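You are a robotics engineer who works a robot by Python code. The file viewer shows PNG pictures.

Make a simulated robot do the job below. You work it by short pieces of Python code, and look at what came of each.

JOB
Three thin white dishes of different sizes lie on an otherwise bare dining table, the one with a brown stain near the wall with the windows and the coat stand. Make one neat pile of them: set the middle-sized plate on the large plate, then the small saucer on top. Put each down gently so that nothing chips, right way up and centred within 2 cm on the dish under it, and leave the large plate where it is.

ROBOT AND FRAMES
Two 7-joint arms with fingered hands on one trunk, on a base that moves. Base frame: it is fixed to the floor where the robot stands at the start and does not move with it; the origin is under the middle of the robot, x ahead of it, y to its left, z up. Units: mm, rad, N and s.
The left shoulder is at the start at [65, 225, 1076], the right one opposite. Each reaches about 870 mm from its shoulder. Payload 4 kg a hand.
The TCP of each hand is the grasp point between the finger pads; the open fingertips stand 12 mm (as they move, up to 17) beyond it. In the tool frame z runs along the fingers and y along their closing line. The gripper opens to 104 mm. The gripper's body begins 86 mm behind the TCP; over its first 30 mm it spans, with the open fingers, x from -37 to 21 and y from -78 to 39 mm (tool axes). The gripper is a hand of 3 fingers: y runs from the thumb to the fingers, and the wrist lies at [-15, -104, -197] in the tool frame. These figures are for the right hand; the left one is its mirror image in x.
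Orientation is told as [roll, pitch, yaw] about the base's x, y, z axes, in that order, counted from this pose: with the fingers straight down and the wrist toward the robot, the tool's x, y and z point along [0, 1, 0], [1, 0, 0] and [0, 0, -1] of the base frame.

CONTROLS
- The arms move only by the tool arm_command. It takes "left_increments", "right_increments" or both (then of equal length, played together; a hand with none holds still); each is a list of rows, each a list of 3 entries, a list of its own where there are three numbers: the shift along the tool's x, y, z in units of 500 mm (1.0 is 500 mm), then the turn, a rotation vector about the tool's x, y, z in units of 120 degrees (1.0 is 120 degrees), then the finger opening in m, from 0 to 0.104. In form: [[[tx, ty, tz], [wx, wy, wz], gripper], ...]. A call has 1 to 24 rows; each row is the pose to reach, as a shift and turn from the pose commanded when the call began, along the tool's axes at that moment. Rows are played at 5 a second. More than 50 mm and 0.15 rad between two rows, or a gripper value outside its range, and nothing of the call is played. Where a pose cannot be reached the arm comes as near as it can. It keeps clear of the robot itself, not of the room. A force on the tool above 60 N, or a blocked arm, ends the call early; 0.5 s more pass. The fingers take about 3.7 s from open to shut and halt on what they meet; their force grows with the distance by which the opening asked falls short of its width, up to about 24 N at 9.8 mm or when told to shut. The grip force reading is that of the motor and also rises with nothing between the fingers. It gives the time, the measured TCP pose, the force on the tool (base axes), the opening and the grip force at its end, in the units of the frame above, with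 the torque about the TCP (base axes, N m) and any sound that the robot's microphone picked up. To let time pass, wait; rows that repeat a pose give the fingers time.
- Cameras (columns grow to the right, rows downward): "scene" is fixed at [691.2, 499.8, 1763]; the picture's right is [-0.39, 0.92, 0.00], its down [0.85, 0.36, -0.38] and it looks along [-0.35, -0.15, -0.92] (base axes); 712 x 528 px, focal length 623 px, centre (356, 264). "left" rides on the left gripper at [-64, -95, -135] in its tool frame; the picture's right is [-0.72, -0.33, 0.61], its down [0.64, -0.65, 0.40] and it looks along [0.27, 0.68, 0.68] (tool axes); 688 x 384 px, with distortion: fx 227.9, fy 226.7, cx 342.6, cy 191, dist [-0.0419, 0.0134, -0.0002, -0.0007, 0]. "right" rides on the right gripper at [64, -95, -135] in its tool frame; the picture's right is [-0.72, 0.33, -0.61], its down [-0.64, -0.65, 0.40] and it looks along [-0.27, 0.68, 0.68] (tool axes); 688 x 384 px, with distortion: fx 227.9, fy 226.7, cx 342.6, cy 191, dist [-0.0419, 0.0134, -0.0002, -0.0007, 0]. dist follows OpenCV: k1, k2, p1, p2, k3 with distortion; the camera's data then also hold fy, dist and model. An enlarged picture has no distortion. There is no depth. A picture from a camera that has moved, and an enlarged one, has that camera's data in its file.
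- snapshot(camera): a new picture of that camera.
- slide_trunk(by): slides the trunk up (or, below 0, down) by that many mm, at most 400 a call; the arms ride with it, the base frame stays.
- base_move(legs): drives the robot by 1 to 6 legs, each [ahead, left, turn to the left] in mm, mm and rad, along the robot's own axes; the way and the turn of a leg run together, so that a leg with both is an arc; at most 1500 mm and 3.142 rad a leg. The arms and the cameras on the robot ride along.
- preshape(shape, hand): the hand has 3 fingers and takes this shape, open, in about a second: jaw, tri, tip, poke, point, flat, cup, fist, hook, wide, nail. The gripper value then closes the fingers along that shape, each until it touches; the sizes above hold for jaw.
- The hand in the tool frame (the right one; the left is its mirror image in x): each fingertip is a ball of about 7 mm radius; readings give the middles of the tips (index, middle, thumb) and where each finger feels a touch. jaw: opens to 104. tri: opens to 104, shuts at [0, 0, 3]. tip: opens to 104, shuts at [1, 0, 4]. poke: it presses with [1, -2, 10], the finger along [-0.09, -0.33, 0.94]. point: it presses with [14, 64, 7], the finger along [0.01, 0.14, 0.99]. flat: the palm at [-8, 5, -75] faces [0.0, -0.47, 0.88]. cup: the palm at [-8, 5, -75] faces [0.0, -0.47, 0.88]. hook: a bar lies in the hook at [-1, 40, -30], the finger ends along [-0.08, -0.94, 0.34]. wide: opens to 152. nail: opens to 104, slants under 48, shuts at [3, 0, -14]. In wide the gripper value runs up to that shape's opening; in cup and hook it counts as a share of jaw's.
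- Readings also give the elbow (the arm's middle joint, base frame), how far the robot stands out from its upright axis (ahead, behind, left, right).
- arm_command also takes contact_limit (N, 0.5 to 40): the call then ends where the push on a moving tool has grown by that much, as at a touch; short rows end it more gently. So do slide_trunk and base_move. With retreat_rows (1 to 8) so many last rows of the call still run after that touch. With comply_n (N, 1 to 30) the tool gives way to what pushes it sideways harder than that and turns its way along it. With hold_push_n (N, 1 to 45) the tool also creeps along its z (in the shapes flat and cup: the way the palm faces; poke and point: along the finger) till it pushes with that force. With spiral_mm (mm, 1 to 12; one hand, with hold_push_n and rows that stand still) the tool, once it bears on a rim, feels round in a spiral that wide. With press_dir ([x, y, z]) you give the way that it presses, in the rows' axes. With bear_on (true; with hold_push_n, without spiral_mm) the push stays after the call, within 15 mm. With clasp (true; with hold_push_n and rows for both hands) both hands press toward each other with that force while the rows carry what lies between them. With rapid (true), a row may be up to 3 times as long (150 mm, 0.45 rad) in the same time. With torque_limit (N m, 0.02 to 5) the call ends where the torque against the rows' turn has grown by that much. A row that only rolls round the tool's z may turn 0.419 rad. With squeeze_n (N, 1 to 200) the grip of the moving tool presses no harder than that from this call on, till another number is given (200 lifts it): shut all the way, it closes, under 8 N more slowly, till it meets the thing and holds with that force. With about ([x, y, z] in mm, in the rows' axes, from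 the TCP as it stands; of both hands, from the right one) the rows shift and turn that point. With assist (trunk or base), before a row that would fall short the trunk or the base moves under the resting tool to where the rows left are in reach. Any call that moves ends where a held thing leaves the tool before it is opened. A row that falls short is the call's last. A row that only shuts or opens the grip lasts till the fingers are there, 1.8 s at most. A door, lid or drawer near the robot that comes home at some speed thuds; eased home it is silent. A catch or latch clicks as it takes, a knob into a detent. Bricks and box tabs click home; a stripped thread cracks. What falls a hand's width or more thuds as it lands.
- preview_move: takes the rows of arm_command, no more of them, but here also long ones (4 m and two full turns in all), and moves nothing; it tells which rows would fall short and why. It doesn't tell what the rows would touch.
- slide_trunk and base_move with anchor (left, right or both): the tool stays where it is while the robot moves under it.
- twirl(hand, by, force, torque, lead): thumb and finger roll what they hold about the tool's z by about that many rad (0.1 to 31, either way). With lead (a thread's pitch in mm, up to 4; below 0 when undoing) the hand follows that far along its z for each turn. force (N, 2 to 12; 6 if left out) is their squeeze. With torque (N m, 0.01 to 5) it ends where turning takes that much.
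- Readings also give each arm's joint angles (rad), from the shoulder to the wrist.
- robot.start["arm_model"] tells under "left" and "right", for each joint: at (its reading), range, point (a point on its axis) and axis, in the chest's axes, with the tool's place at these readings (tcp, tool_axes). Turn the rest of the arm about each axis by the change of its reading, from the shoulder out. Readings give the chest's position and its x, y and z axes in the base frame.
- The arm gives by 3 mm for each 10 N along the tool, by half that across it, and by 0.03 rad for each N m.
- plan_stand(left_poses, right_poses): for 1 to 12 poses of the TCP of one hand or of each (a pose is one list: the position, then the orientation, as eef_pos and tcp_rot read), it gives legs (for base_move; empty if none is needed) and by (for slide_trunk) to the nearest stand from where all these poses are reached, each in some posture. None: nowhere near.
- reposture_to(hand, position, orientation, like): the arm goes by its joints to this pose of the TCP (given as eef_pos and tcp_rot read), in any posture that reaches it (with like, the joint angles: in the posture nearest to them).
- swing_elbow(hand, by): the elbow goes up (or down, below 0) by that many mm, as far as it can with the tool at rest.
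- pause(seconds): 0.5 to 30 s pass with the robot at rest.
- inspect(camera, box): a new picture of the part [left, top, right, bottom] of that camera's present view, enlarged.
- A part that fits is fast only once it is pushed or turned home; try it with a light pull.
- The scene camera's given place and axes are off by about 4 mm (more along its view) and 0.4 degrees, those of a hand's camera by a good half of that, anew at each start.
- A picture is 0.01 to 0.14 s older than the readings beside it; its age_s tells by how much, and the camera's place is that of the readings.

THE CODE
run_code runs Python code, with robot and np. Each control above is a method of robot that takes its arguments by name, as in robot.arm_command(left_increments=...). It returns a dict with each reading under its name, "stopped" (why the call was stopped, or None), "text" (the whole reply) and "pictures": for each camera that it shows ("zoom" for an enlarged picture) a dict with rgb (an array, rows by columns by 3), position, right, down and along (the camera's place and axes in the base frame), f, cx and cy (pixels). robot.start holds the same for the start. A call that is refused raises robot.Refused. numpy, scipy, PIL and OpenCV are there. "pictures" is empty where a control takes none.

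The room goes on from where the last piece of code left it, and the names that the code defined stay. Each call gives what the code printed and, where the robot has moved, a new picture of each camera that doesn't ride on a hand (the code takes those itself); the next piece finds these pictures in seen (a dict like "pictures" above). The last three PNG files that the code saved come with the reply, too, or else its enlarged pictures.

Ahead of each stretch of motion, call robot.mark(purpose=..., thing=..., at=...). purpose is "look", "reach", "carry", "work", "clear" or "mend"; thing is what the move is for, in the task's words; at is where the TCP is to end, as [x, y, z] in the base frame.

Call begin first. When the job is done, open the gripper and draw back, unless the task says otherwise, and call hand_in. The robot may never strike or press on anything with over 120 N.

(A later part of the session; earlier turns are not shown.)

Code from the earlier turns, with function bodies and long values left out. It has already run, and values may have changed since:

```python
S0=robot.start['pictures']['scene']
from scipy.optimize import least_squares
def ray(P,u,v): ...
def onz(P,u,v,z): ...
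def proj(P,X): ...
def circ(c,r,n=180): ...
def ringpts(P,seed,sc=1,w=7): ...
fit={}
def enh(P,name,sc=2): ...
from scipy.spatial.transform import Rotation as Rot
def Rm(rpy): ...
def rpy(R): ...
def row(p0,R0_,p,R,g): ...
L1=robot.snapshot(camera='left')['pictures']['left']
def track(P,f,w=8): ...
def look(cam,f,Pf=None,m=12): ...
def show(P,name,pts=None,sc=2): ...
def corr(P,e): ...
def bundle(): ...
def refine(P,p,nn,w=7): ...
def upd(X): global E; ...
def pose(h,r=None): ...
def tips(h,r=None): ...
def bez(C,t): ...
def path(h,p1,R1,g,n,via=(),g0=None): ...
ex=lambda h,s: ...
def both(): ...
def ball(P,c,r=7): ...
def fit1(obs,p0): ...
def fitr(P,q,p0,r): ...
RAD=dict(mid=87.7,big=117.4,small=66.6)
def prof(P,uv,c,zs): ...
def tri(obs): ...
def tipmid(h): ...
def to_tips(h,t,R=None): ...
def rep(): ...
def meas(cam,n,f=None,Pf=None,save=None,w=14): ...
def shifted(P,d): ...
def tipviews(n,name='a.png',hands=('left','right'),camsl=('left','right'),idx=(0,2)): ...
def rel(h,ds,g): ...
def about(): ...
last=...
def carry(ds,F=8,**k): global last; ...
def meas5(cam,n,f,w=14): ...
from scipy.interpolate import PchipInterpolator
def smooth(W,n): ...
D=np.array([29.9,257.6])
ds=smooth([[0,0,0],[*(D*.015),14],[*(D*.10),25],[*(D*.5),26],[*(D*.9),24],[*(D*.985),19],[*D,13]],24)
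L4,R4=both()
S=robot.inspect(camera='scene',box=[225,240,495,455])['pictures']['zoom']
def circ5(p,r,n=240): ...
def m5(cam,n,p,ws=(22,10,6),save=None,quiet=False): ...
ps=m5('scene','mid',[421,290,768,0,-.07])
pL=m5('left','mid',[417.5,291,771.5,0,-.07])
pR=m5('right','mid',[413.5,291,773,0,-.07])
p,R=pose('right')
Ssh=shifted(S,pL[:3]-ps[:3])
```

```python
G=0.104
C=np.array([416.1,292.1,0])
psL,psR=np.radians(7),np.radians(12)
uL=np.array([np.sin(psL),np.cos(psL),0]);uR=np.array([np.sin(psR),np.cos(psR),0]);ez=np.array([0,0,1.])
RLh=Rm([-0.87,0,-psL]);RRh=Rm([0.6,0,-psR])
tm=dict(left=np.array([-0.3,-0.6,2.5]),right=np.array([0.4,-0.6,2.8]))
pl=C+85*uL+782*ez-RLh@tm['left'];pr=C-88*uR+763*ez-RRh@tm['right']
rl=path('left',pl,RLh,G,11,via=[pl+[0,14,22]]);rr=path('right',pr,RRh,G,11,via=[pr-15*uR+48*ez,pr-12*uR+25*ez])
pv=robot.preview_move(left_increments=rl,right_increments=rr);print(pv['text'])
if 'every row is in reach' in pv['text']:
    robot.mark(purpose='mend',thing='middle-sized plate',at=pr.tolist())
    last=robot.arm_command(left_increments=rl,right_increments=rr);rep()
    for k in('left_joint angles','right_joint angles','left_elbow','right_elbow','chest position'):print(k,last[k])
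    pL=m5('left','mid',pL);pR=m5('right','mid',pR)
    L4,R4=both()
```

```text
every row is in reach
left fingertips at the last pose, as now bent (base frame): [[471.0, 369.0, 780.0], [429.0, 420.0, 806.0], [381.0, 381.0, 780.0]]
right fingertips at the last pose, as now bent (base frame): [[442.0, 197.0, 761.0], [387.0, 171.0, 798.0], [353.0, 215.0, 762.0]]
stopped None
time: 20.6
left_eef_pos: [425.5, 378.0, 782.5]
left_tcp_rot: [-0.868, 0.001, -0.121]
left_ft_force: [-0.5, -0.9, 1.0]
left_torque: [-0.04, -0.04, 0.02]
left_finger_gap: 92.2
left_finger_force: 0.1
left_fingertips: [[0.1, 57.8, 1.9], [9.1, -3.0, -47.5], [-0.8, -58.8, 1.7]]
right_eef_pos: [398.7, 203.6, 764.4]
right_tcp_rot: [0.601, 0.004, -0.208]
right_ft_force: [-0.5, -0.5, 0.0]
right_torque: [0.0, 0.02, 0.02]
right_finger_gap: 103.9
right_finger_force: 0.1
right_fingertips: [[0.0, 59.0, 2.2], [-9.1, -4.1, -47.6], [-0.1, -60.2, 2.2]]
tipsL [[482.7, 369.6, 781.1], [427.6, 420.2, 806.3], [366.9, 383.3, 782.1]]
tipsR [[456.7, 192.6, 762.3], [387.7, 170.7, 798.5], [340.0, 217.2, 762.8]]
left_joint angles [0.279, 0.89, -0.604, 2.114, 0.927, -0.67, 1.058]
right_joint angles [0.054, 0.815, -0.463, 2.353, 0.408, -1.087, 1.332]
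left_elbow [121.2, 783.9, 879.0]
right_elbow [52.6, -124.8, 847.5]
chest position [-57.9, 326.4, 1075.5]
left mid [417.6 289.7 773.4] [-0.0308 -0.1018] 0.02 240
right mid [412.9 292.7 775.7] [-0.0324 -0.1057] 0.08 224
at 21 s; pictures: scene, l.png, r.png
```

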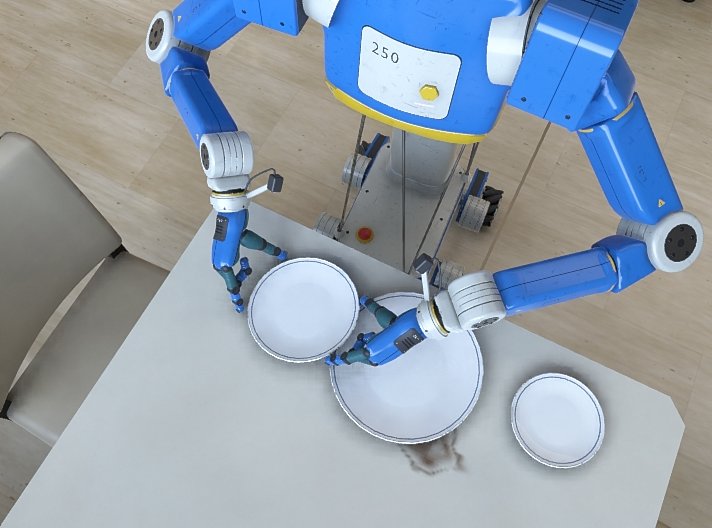

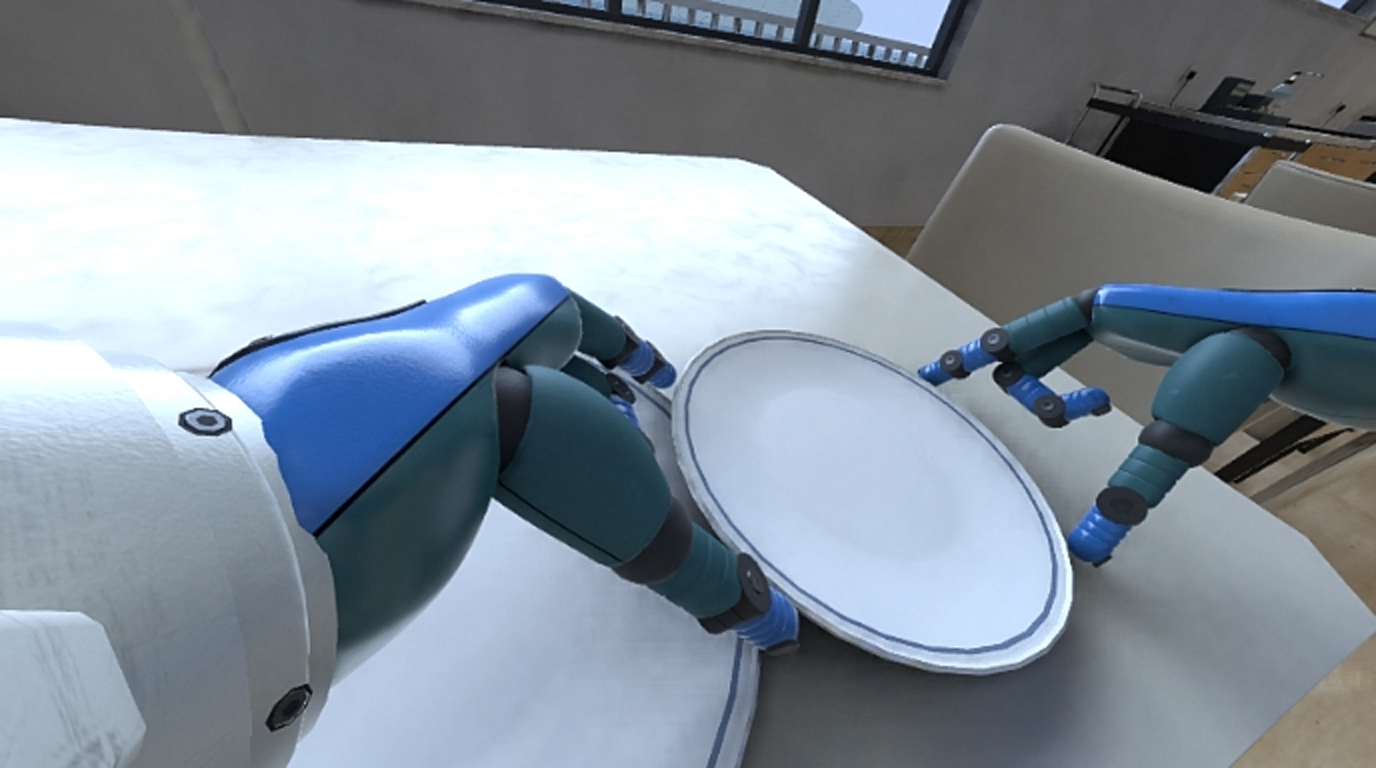

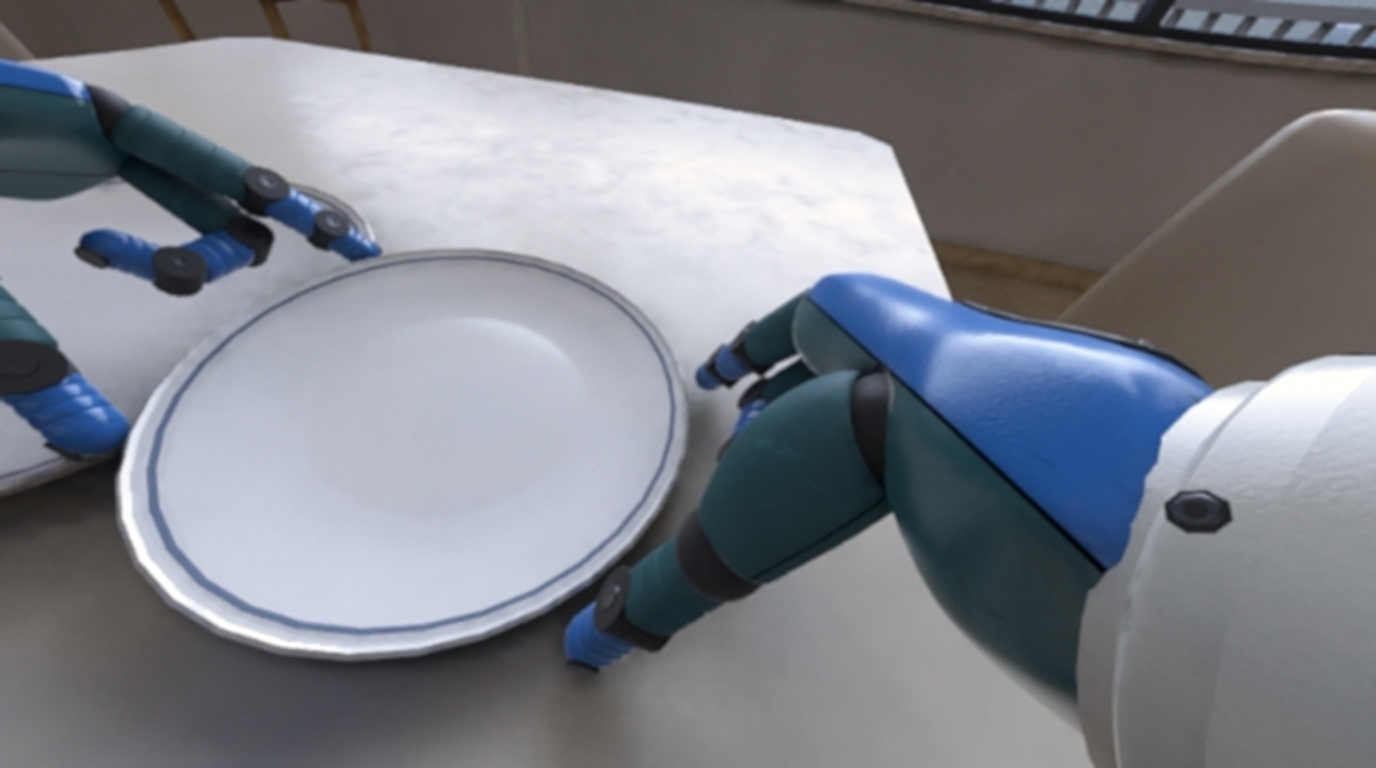

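```python
tl,tr=tipmid('left'),tipmid('right')
WL=[C+l*uL+z*ez-tl for l,z in((84,779),(81.5,776),(79,774),(77,773),(76,772.5))]
WR=[C-l*uR+z*ez-tr for l,z in((87,761),(84,759.7),(81,759.2),(78.5,759.1),(77,759.0))]
robot.mark(purpose='mend',thing='middle-sized plate',at=(pose('right')[0]+WR[-1]).tolist())
last=robot.arm_command(left_increments=rel('left',WL,G),right_increments=rel('right',WR,G),contact_limit=4)
def touches():
    for h in('left','right'):
        t=last.get(h+'_touch')
        if t is None: continue
        if isinstance(t,str): t=eval(t.replace('-,','None,').replace('-]','None]'))
        p,R=pose(h)
        for i,q in enumerate(t):
            if q is None or isinstance(q,str): continue
            d=R@(np.array(q)-np.array(last[h+'_fingertips'][i]))
            print('  touch',h,i,(p+R@np.array(q)).round(1),'from tip',d.round(1),'elev',round(np.degrees(np.arctan2(d[2],np.hypot(d[0],d[1])))))
rep();touches()
pL=m5('left','mid',pL);pR=m5('right','mid',pR)
L4,R4=both()
```

```text
stopped None
time: 22.8
left_eef_pos: [427.6, 368.7, 773.2]
left_tcp_rot: [-0.868, 0.001, -0.121]
left_ft_force: [1.0, 1.7, 0.2]
left_torque: [0.02, 0.02, 0.06]
left_finger_gap: 96.9
left_finger_force: 0.1
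left_fingertips: [[0.2, 59.3, 2.0], [9.1, -3.0, -47.5], [-0.8, -58.8, 1.7]]
left_touch: [[-6.7, 55.8, -1.3], -, -]
right_eef_pos: [398.4, 216.5, 760.4]
right_tcp_rot: [0.601, 0.004, -0.207]
right_ft_force: [-1.7, -0.6, 0.3]
right_torque: [-0.04, 0.02, 0.07]
right_finger_gap: 103.9
right_finger_force: 0.1
right_fingertips: [[0.0, 59.0, 2.2], [-9.1, -4.1, -47.6], [-0.7, -60.4, 1.3]]
right_touch: [-, -, [2.8, -53.0, -2.1]]
tipsL [[486.3, 360.2, 771.7], [429.7, 410.9, 797.0], [369.0, 374.0, 772.8]]
tipsR [[456.4, 205.6, 758.3], [387.4, 183.6, 794.5], [339.3, 229.1, 759.2]]
  touch left 0 [482.6 358.6 779.1] from tip [-3.7 -1.5  7.4] elev 62
  touch right 2 [346.8 228.5 763.9] from tip [ 7.5 -0.6  4.8] elev 32
left mid [419.1 290.4 772.5] [-0.0337 -0.102 ] 0.08 228
right mid [415.7 291.1 775.3] [-0.0357 -0.1059] 0.07 216
at 23 s; pictures: scene, l.png, r.png
```

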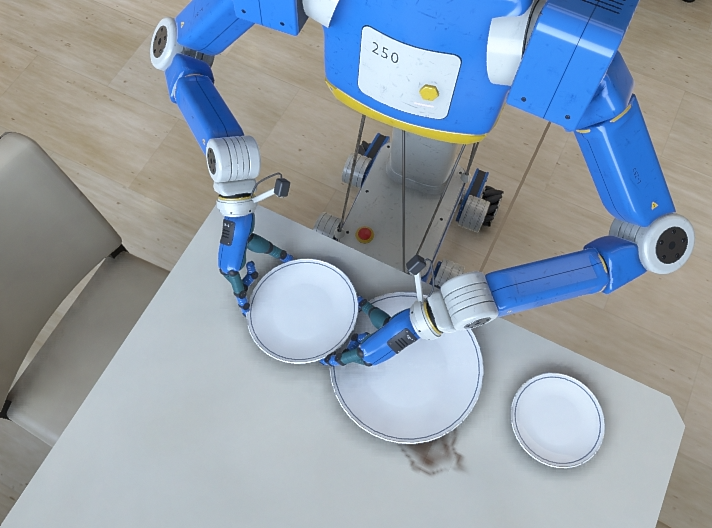

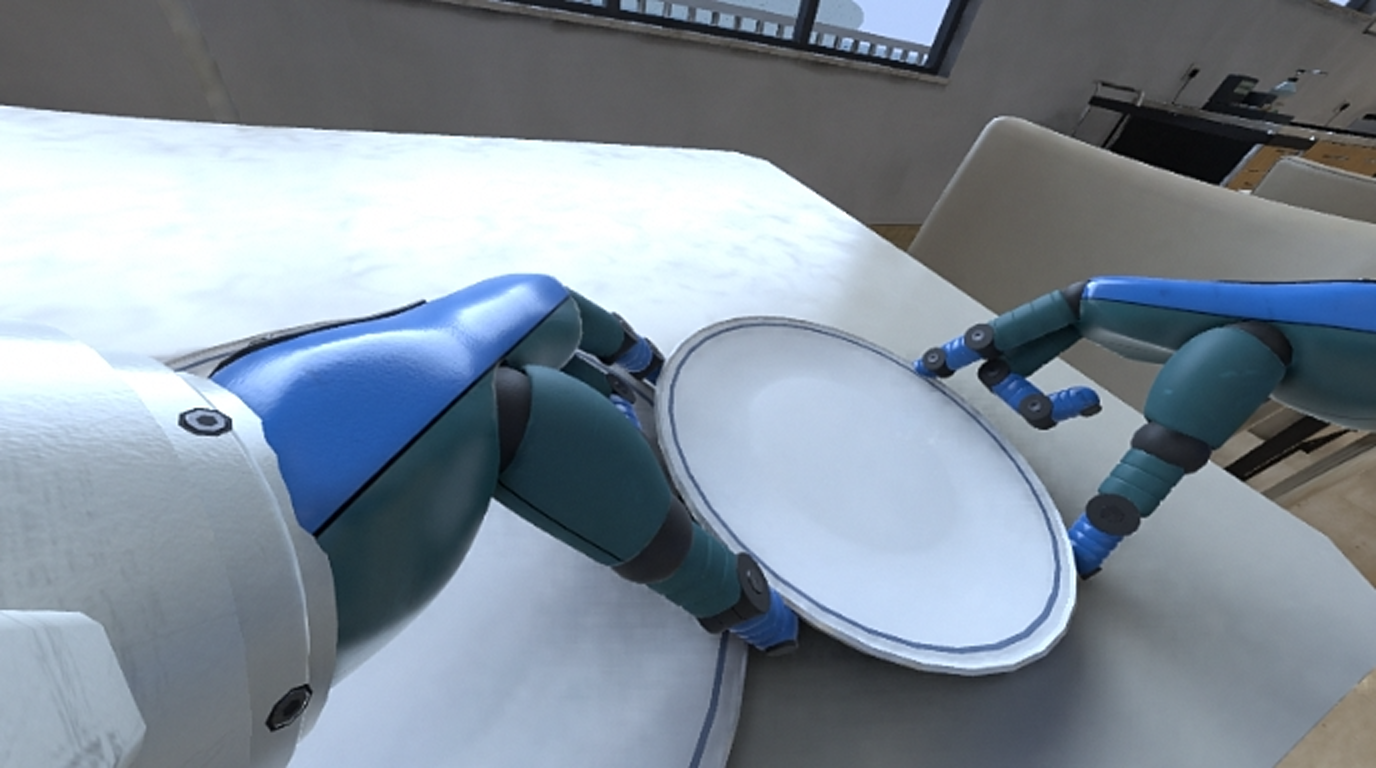

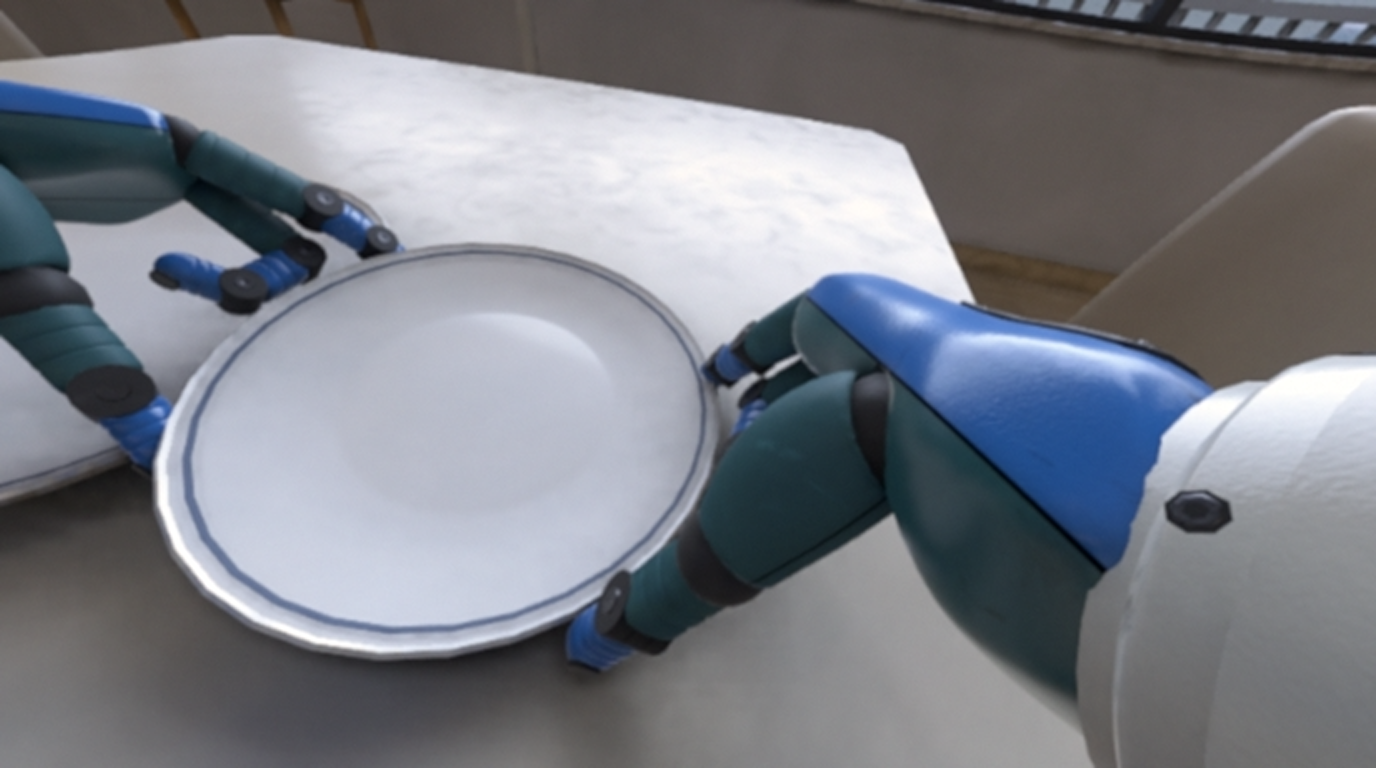

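```python
def mv(h,ds,rv=(0,0,0),piv=None,fr=None):
    """rows: pivot (default: middle of the tips) shifted by ds, with the turn rv spread over them"""
    p,R=pose(h);piv=tipmid(h) if piv is None else piv;n=len(ds);rows=[]
    for k,d in enumerate(ds):
        Q=Rot.from_rotvec(np.array(rv,float)*((k+1)/n if fr is None else fr[k])).as_matrix()
        rows.append(row(p,R,piv+np.array(d,float)+Q@(p-piv),Q@R,G))
    return rows
lin=lambda d,n:[np.array(d,float)*(k+1)/n for k in range(n)]
vR=np.array([np.cos(psR),-np.sin(psR),0]);vL=np.array([np.cos(psL),-np.sin(psL),0])
robot.mark(purpose='mend',thing='middle-sized plate',at=(pose('right')[0]+4*uR+2*ez).tolist())
last=robot.arm_command(left_increments=mv('left',lin(-3.5*uL+0.5*ez,5)),
   right_increments=mv('right',[1.2*uR,2.3*uR+.2*ez,3*uR+.8*ez,3.5*uR+1.6*ez,3.5*uR+2.5*ez],vR*0.2,tipmid('right')+3.5*uR+5*ez,fr=[0,.1,.4,.7,1]))
rep();touches()
pL=m5('left','mid',pL);pR=m5('right','mid',pR)
L4,R4=both()
```

```text
stopped None
time: 25.0
left_eef_pos: [428.2, 368.1, 774.0]
left_tcp_rot: [-0.87, 0.001, -0.112]
left_ft_force: [2.5, 5.0, -1.5]
left_torque: [-0.03, 0.05, 0.15]
left_finger_gap: 95.6
left_finger_force: 0.1
left_fingertips: [[0.7, 50.1, 3.9], [9.1, -3.0, -47.5], [0.6, -59.8, 2.3]]
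left_touch: [[-6.9, 48.1, -8.4], -, [-5.3, -57.4, 2.3]]
right_eef_pos: [400.6, 218.4, 761.9]
right_tcp_rot: [0.796, -0.004, -0.202]
right_ft_force: [-1.8, -4.3, -1.9]
right_torque: [-0.01, -0.04, 0.06]
right_finger_gap: 99.4
right_finger_force: 0.0
right_fingertips: [[-0.4, 58.9, 2.3], [-9.1, -4.1, -47.6], [-0.3, -59.5, 0.4]]
right_touch: [[3.9, 55.3, 0.2], -, [2.9, -54.5, 0.0]]
tipsL [[477.7, 360.0, 770.9], [430.0, 410.3, 797.7], [368.6, 373.4, 772.1]]
tipsR [[458.6, 207.9, 760.2], [388.4, 179.7, 788.7], [342.3, 230.4, 761.2]]
  touch left 0 [476.2 364.7 784.6] from tip [-1.5  4.7 13.7] elev 70
  touch left 2 [370.6 369.4 776.6] from tip [ 2.  -4.   4.5] elev 45
  touch right 0 [455.3 210.1 764.8] from tip [-3.2  2.2  4.5] elev 49
  touch right 2 [347.6 231.3 763.8] from tip [5.3 0.9 2.6] elev 26
left mid [421.  290.2 774.5] [-0.0623 -0.1108] 0.03 223
right mid [415.7 291.8 776.9] [-0.0622 -0.1111] 0.08 191
at 26 s; pictures: scene, l.png, r.png
```

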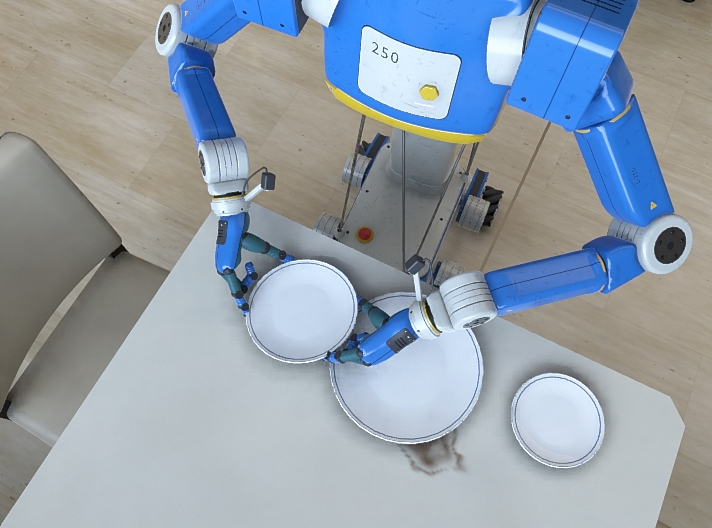

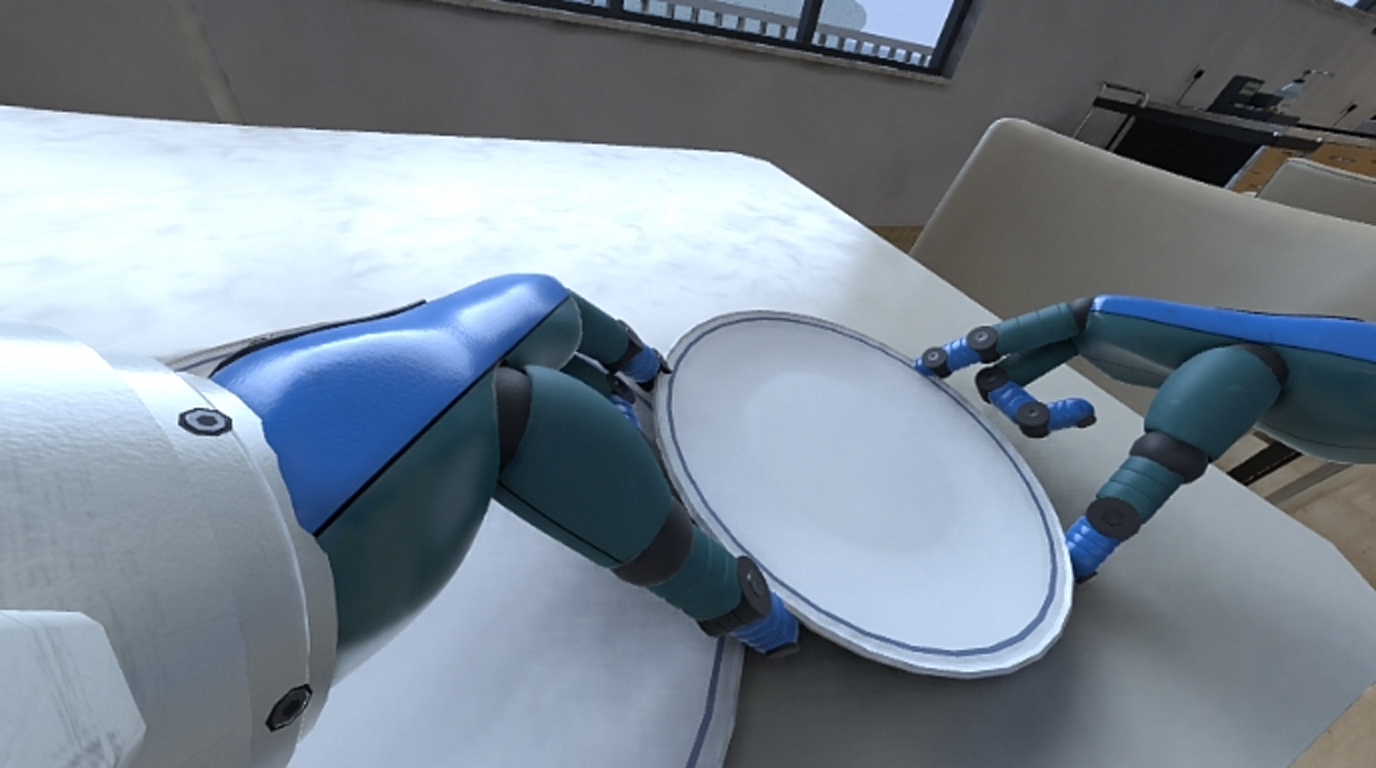

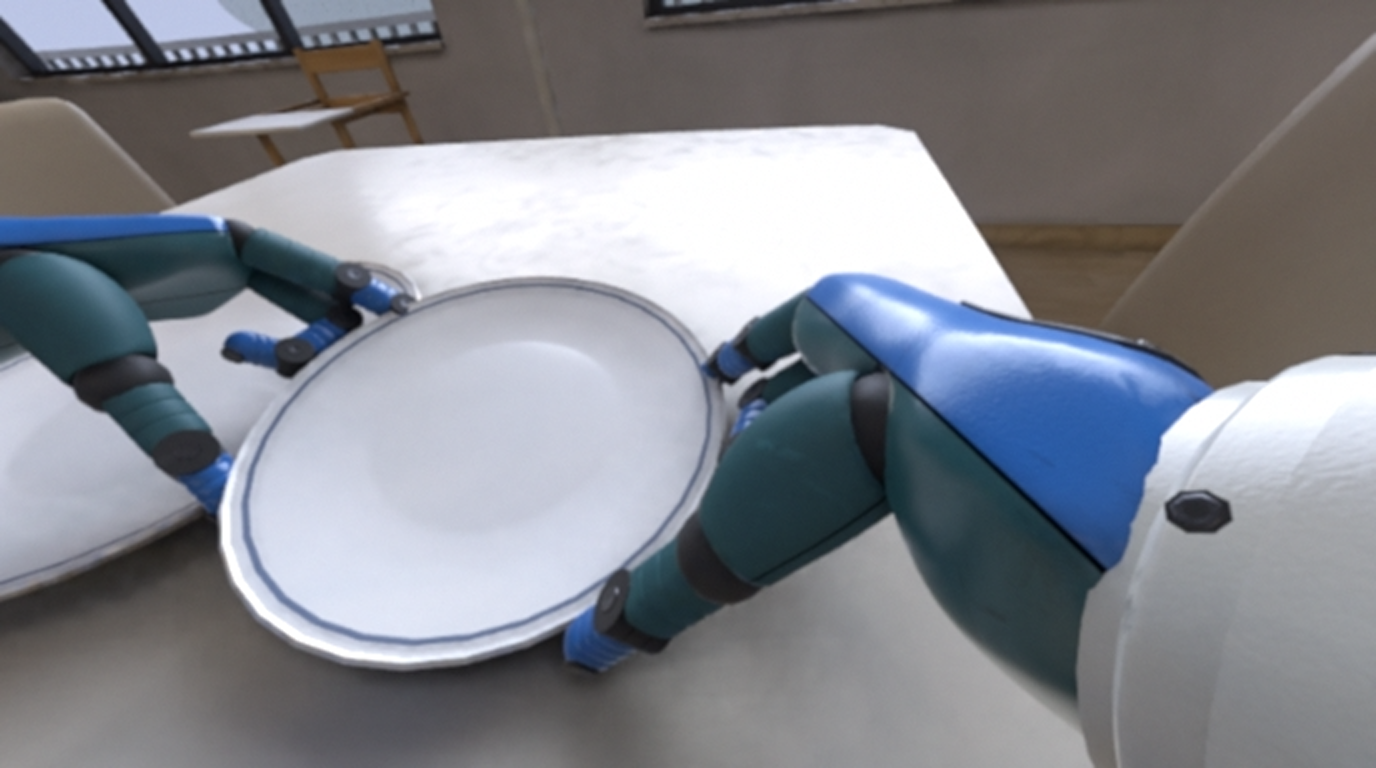

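```python
robot.mark(purpose='carry',thing='middle-sized plate',at=(pose('right')[0]+12*ez).tolist())
fr=[.1,.3,.55,.8,.95,1,1,1]
last=robot.arm_command(left_increments=mv('left',[(-0.7*uL+1.5*ez)*f for f in fr]),right_increments=mv('right',[(0.8*uR+13*ez)*f for f in fr]))
rep();touches()
pL=m5('left','mid',[421,290.5,781,-.05,-.04]);pR=m5('right','mid',[416,291.5,783,-.05,-.04])
L4,R4=both()
```

```text
stopped None
time: 27.8
left_eef_pos: [429.1, 367.6, 773.8]
left_tcp_rot: [-0.866, 0.002, -0.106]
left_ft_force: [2.6, 8.7, -1.1]
left_mean force: [3.29, 8.55, -1.06]
left_torque: [-0.08, -0.03, 0.32]
left_finger_gap: 85.3
left_finger_force: 0.1
left_fingertips: [[-0.5, 48.2, 4.5], [9.1, -3.0, -47.5], [-1.0, -54.6, 0.7]]
left_touch: [[-6.3, 46.5, -9.0], -, [-6.9, -54.2, -2.4]]
right_eef_pos: [400.0, 218.0, 774.4]
right_tcp_rot: [0.793, 0.005, -0.21]
right_ft_force: [-2.7, -8.5, -1.1]
right_mean force: [-3.4, -8.57, -1.82]
right_torque: [0.07, 0.08, -0.06]
right_finger_gap: 88.1
right_finger_force: 0.0
right_fingertips: [[0.1, 50.0, 4.0], [-9.1, -4.1, -47.6], [0.2, -58.1, 1.3]]
right_touch: [[5.3, 47.0, -6.8], -, [4.3, -53.5, -3.4]]
tipsL [[476.6, 358.8, 771.2], [430.6, 409.8, 797.6], [374.7, 372.2, 774.2]]
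tipsR [[449.5, 210.4, 771.4], [387.7, 179.4, 801.3], [343.4, 231.2, 773.9]]
  touch left 0 [475.7 365.4 784.3] from tip [-1.   6.7 13.2] elev 63
  touch left 2 [374.9 370.7 780.7] from tip [ 0.3 -1.5  6.5] elev 77
  touch right 0 [445.8 207.1 782.7] from tip [-3.7 -3.3 11.3] elev 66
  touch right 2 [347.8 229.7 780.1] from tip [ 4.4 -1.4  6.2] elev 53
left mid [421.1 292.3 785.7] [-0.043  -0.0114] 0.07 233
right mid [417.2 294.6 790.2] [-0.0741 -0.0376] 0.09 200
at 28 s; pictures: scene, l.png, r.png
```

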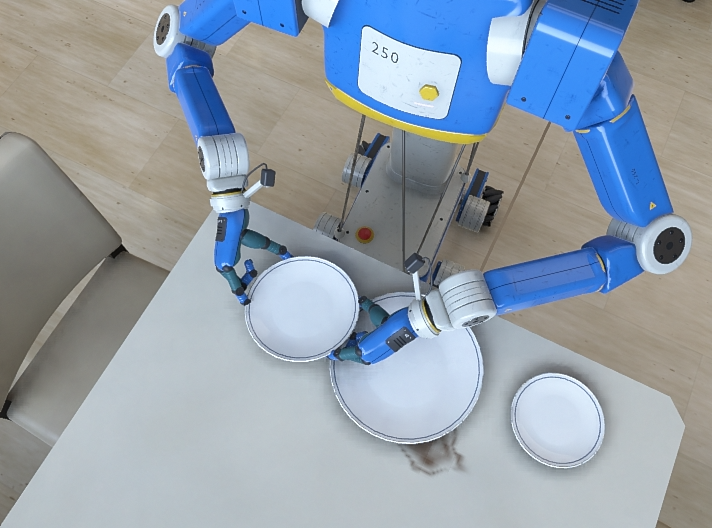

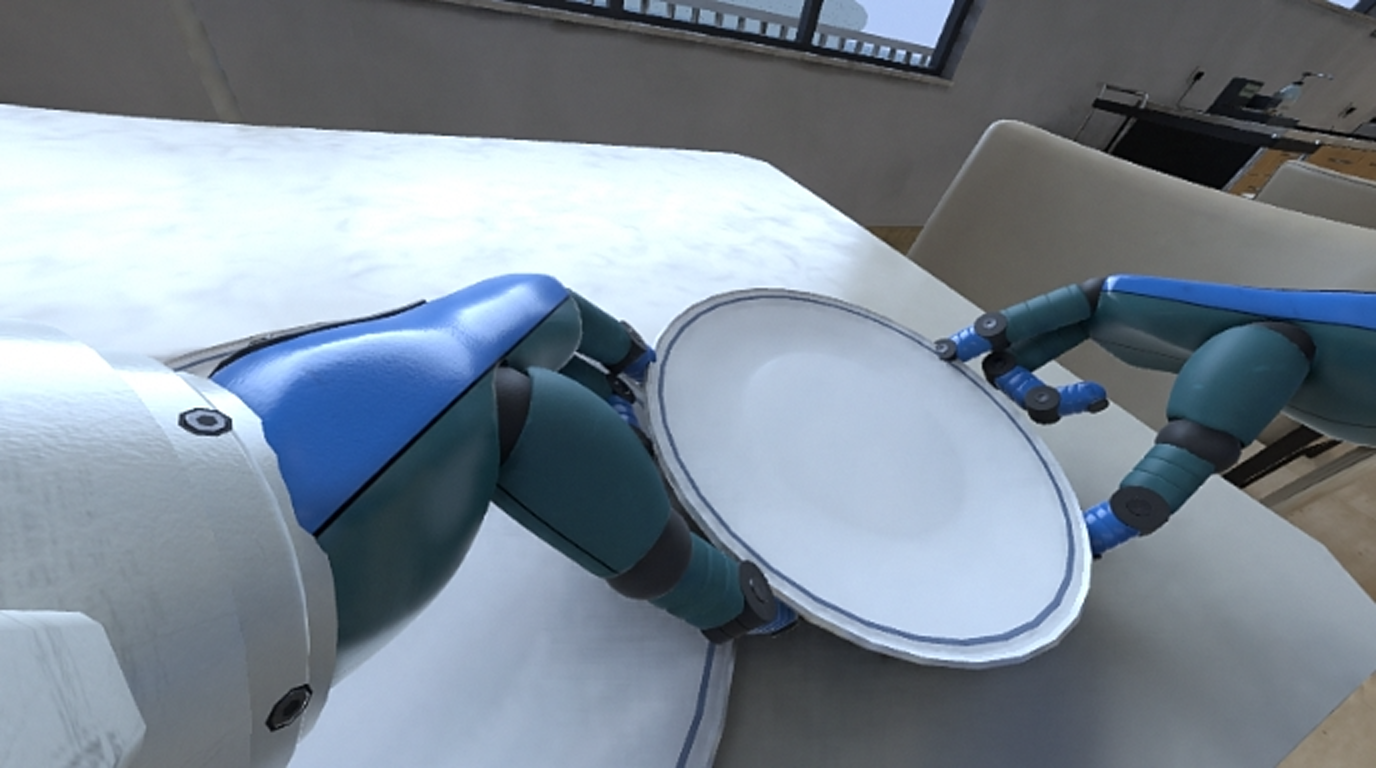

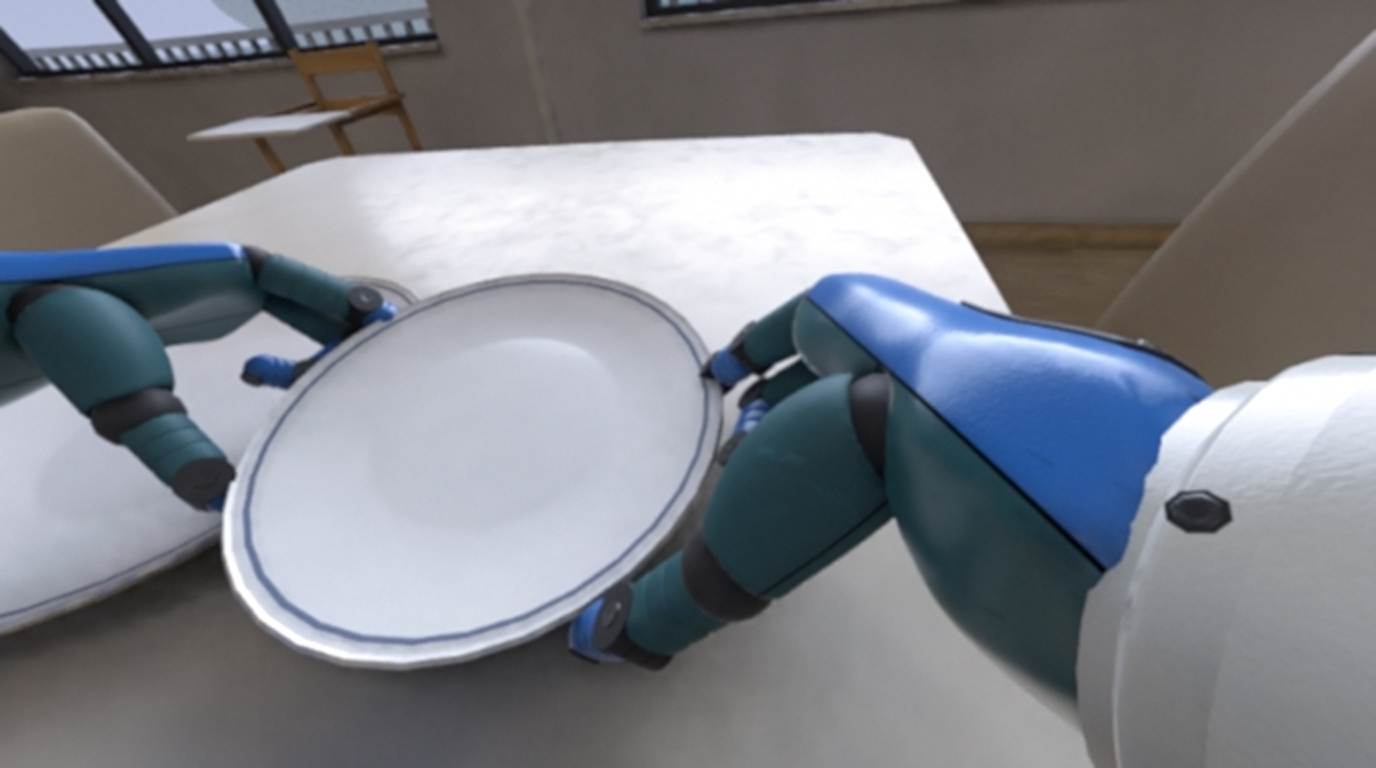

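```python
print(G)
print(last['text'])
for k in range(2):
    pL=m5('left','mid',[421,293,789,-.07,-.04]);pR=m5('right','mid',[417,294.5,790,-.07,-.04])
    pv=robot.preview_move(left_increments=[[[0,0,0],[0,0,0],G]],right_increments=[[[0,0,0],[0,0,0],G]]);print(pv['text'])
L4,R4=both()
S=robot.inspect(camera='scene',box=[215,230,420,385])['pictures']['zoom'];show(S,'a.png')
```

```text
0.104
time: 27.8
left_eef_pos: [429.1, 367.6, 773.8]
left_tcp_rot: [-0.866, 0.002, -0.106]
left_ft_force: [2.6, 8.7, -1.1]
left_mean force: [3.29, 8.55, -1.06]
left_torque: [-0.08, -0.03, 0.32]
left_finger_gap: 85.3
left_finger_force: 0.1
left_shape: tip
left_fingertips: [[-0.5, 48.2, 4.5], [9.1, -3.0, -47.5], [-1.0, -54.6, 0.7]]
left_touch: [[-6.3, 46.5, -9.0], -, [-6.9, -54.2, -2.4]]
left_joint angles: [0.276, 0.841, -0.618, 2.096, 0.866, -0.681, 1.079]
left_elbow: [122.0, 773.6, 867.6]
right_eef_pos: [400.0, 218.0, 774.4]
right_tcp_rot: [0.793, 0.005, -0.21]
right_ft_force: [-2.7, -8.5, -1.1]
right_mean force: [-3.4, -8.57, -1.82]
right_torque: [0.07, 0.08, -0.06]
right_finger_gap: 88.1
right_finger_force: 0.0
right_shape: tip
right_fingertips: [[0.1, 50.0, 4.0], [-9.1, -4.1, -47.6], [0.2, -58.1, 1.3]]
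right_touch: [[5.3, 47.0, -6.8], -, [4.3, -53.5, -3.4]]
right_joint angles: [-0.016, 0.803, -0.428, 2.327, 0.461, -0.883, 1.36]
right_elbow: [30.9, -121.2, 844.6]
left joints allow a turn about the tool's z of: [0.349, -2.269]
right joints allow a turn about the tool's z of: [1.92, -5.76]
trunk travel left (down, up): [-491.0, 449.0]
robot x, y, heading: [-58.7, 324.7, -0.007]
stands out: [545.0, 317.0, 525.0, 525.0]
chest position: [-57.5, 326.3, 1076.0]
chest axes: [[1.0, -0.0064, -0.002], [0.0064, 1.0, 0.0], [0.002, -0.0001, 1.0]]
left mid [420.9 291.7 789. ] [-0.0519 -0.0508] 0.08 233
right mid [417.3 295.2 792. ] [-0.0536 -0.0507] 0.09 173
every row is in reach
left fingertips at the last pose, as now bent (base frame): [[475.0, 354.0, 773.0], [429.0, 407.0, 799.0], [368.0, 371.0, 774.0]]
right fingertips at the last pose, as now bent (base frame): [[449.0, 215.0, 772.0], [389.0, 182.0, 802.0], [345.0, 234.0, 776.0]]
left mid [421.2 291.9 789. ] [-0.0537 -0.0501] 0.09 234
right mid [417.4 294.5 793.3] [-0.0539 -0.0519] 0.08 197
every row is in reach
left fingertips at the last pose, as now bent (base frame): [[475.0, 356.0, 773.0], [429.0, 407.0, 799.0], [368.0, 371.0, 774.0]]
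right fingertips at the last pose, as now bent (base frame): [[449.0, 215.0, 772.0], [389.0, 182.0, 802.0], [345.0, 234.0, 776.0]]
at 32 s; pictures: scene, l.png, r.png, a.png
```

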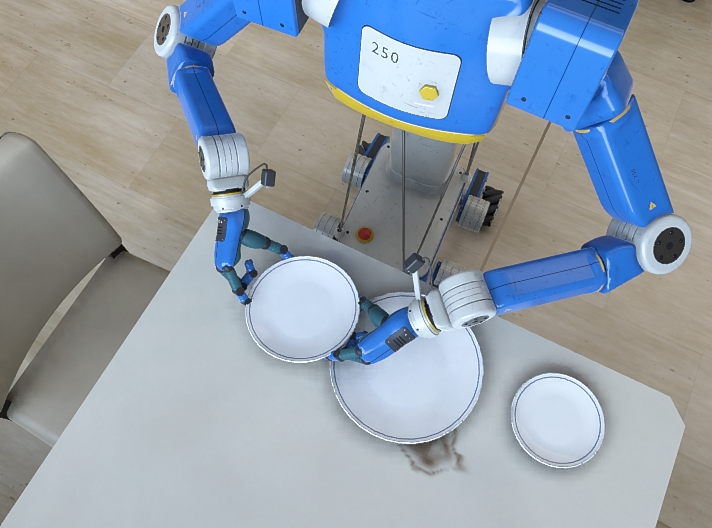

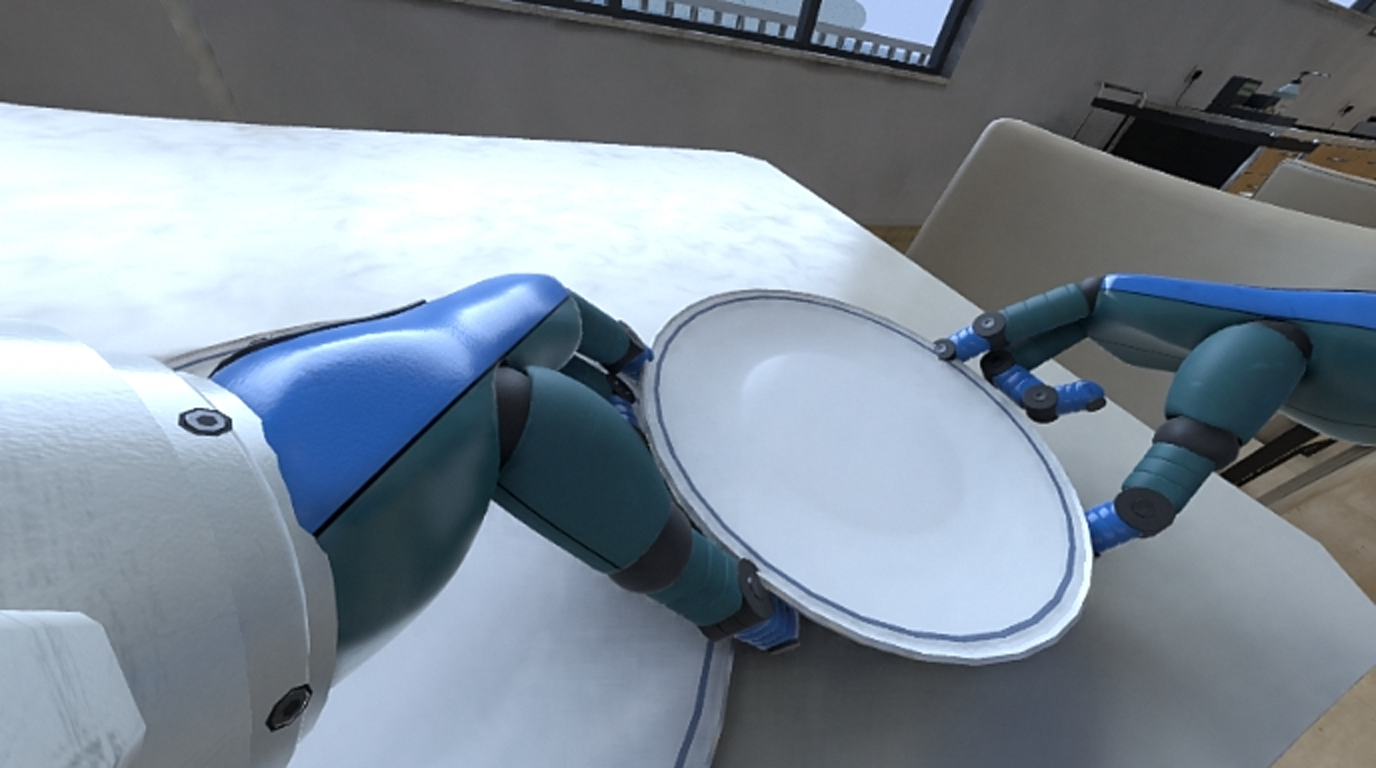

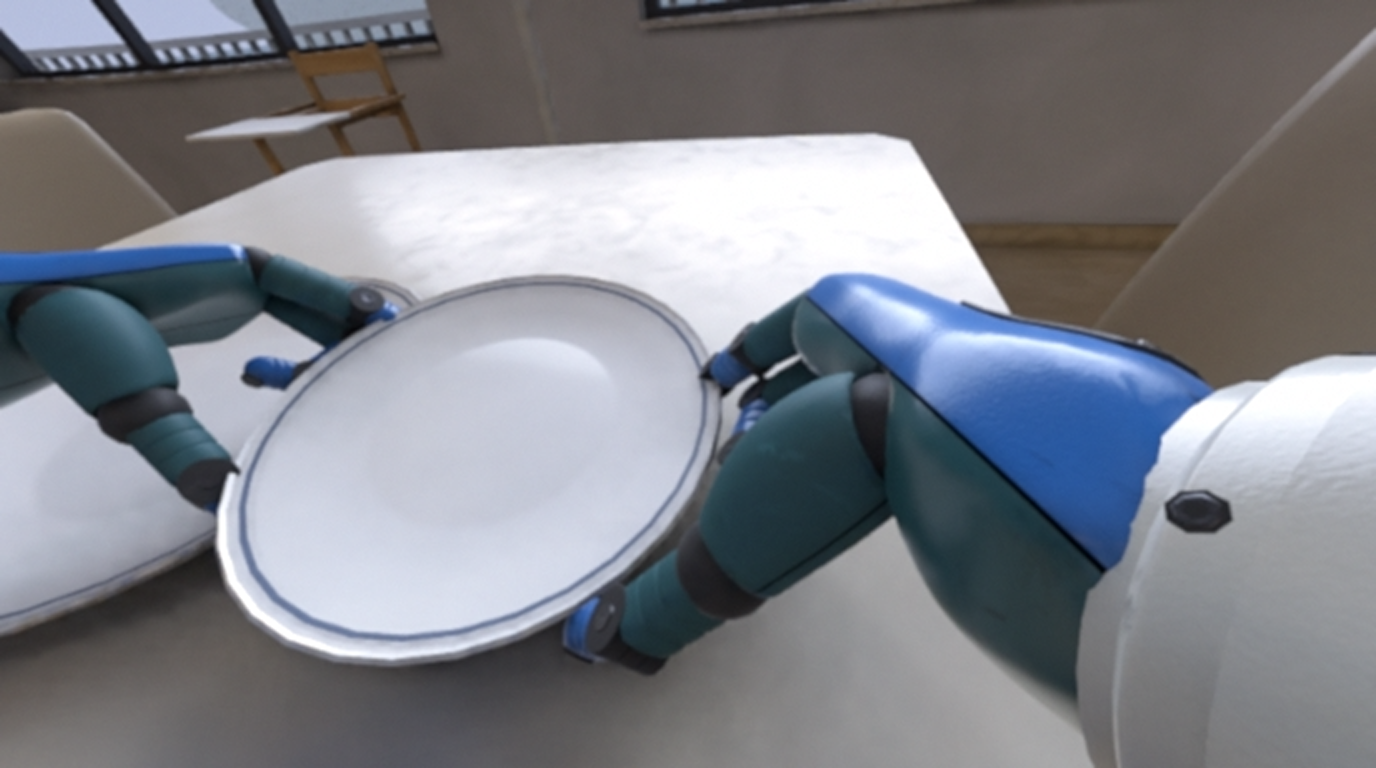

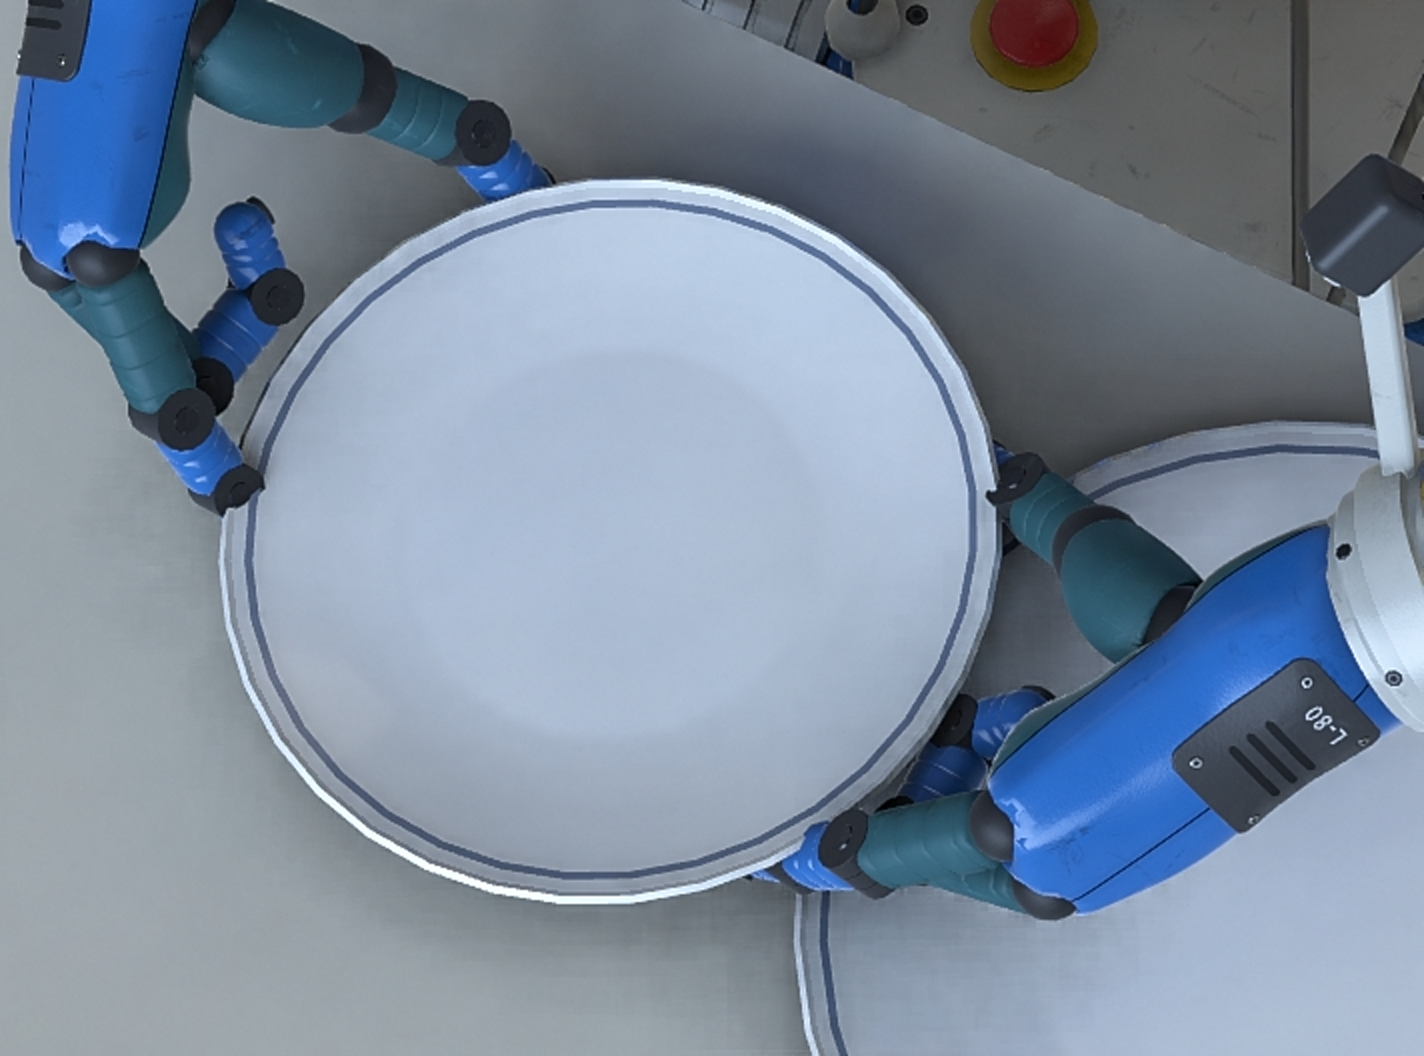

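```python
robot.mark(purpose='carry',thing='middle-sized plate',at=[419,412,779])
last=robot.slide_trunk(by=15,contact_limit=15);rep();touches()
pL=m5('left','mid',pL+[0,0,15,0,0]);pR=m5('right','mid',pR+[0,0,15,0,0])
```

```text
stopped None
time: 34.3
left_eef_pos: [426.2, 364.8, 790.4]
left_tcp_rot: [-0.871, 0.003, -0.114]
left_ft_force: [0.3, 3.7, -1.3]
left_torque: [-0.11, 0.1, 0.1]
left_finger_gap: 88.6
left_finger_force: 0.1
left_fingertips: [[-0.1, 49.0, 4.2], [9.1, -3.0, -47.5], [0.1, -59.1, 2.3]]
left_touch: [[-9.4, 45.8, -19.9], -, -]
right_eef_pos: [401.6, 220.1, 788.9]
right_tcp_rot: [0.795, 0.003, -0.212]
right_ft_force: [-0.8, -2.7, -2.1]
right_torque: [0.06, -0.04, -0.09]
right_finger_gap: 85.0
right_finger_force: 0.1
right_fingertips: [[1.0, 47.9, 4.5], [-9.1, -4.1, -47.6], [1.7, -58.3, 0.8]]
right_touch: [[6.2, 45.1, -7.9], -, [6.4, -52.7, -2.7]]
tipsL [[474.5, 356.0, 787.6], [428.1, 407.1, 814.0], [367.3, 369.8, 789.0]]
tipsR [[449.2, 213.8, 786.3], [389.2, 181.5, 815.7], [345.0, 234.1, 789.7]]
  touch left 0 [472.8 368.7 810.3] from tip [-1.7 12.7 22.6] elev 60
  touch right 0 [445.4 209.3 798.7] from tip [-3.8 -4.5 12.4] elev 65
  touch right 2 [350.6 233.7 795.5] from tip [ 5.7 -0.4  5.8] elev 46
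left mid [423.  294.4 804. ] [-0.0537 -0.0555] 0.08 234
right mid [417.1 296.  806.5] [-0.0528 -0.0582] 0.08 185
at 35 s; pictures: scene, 166_zoom.png, 168_zoom.png
```

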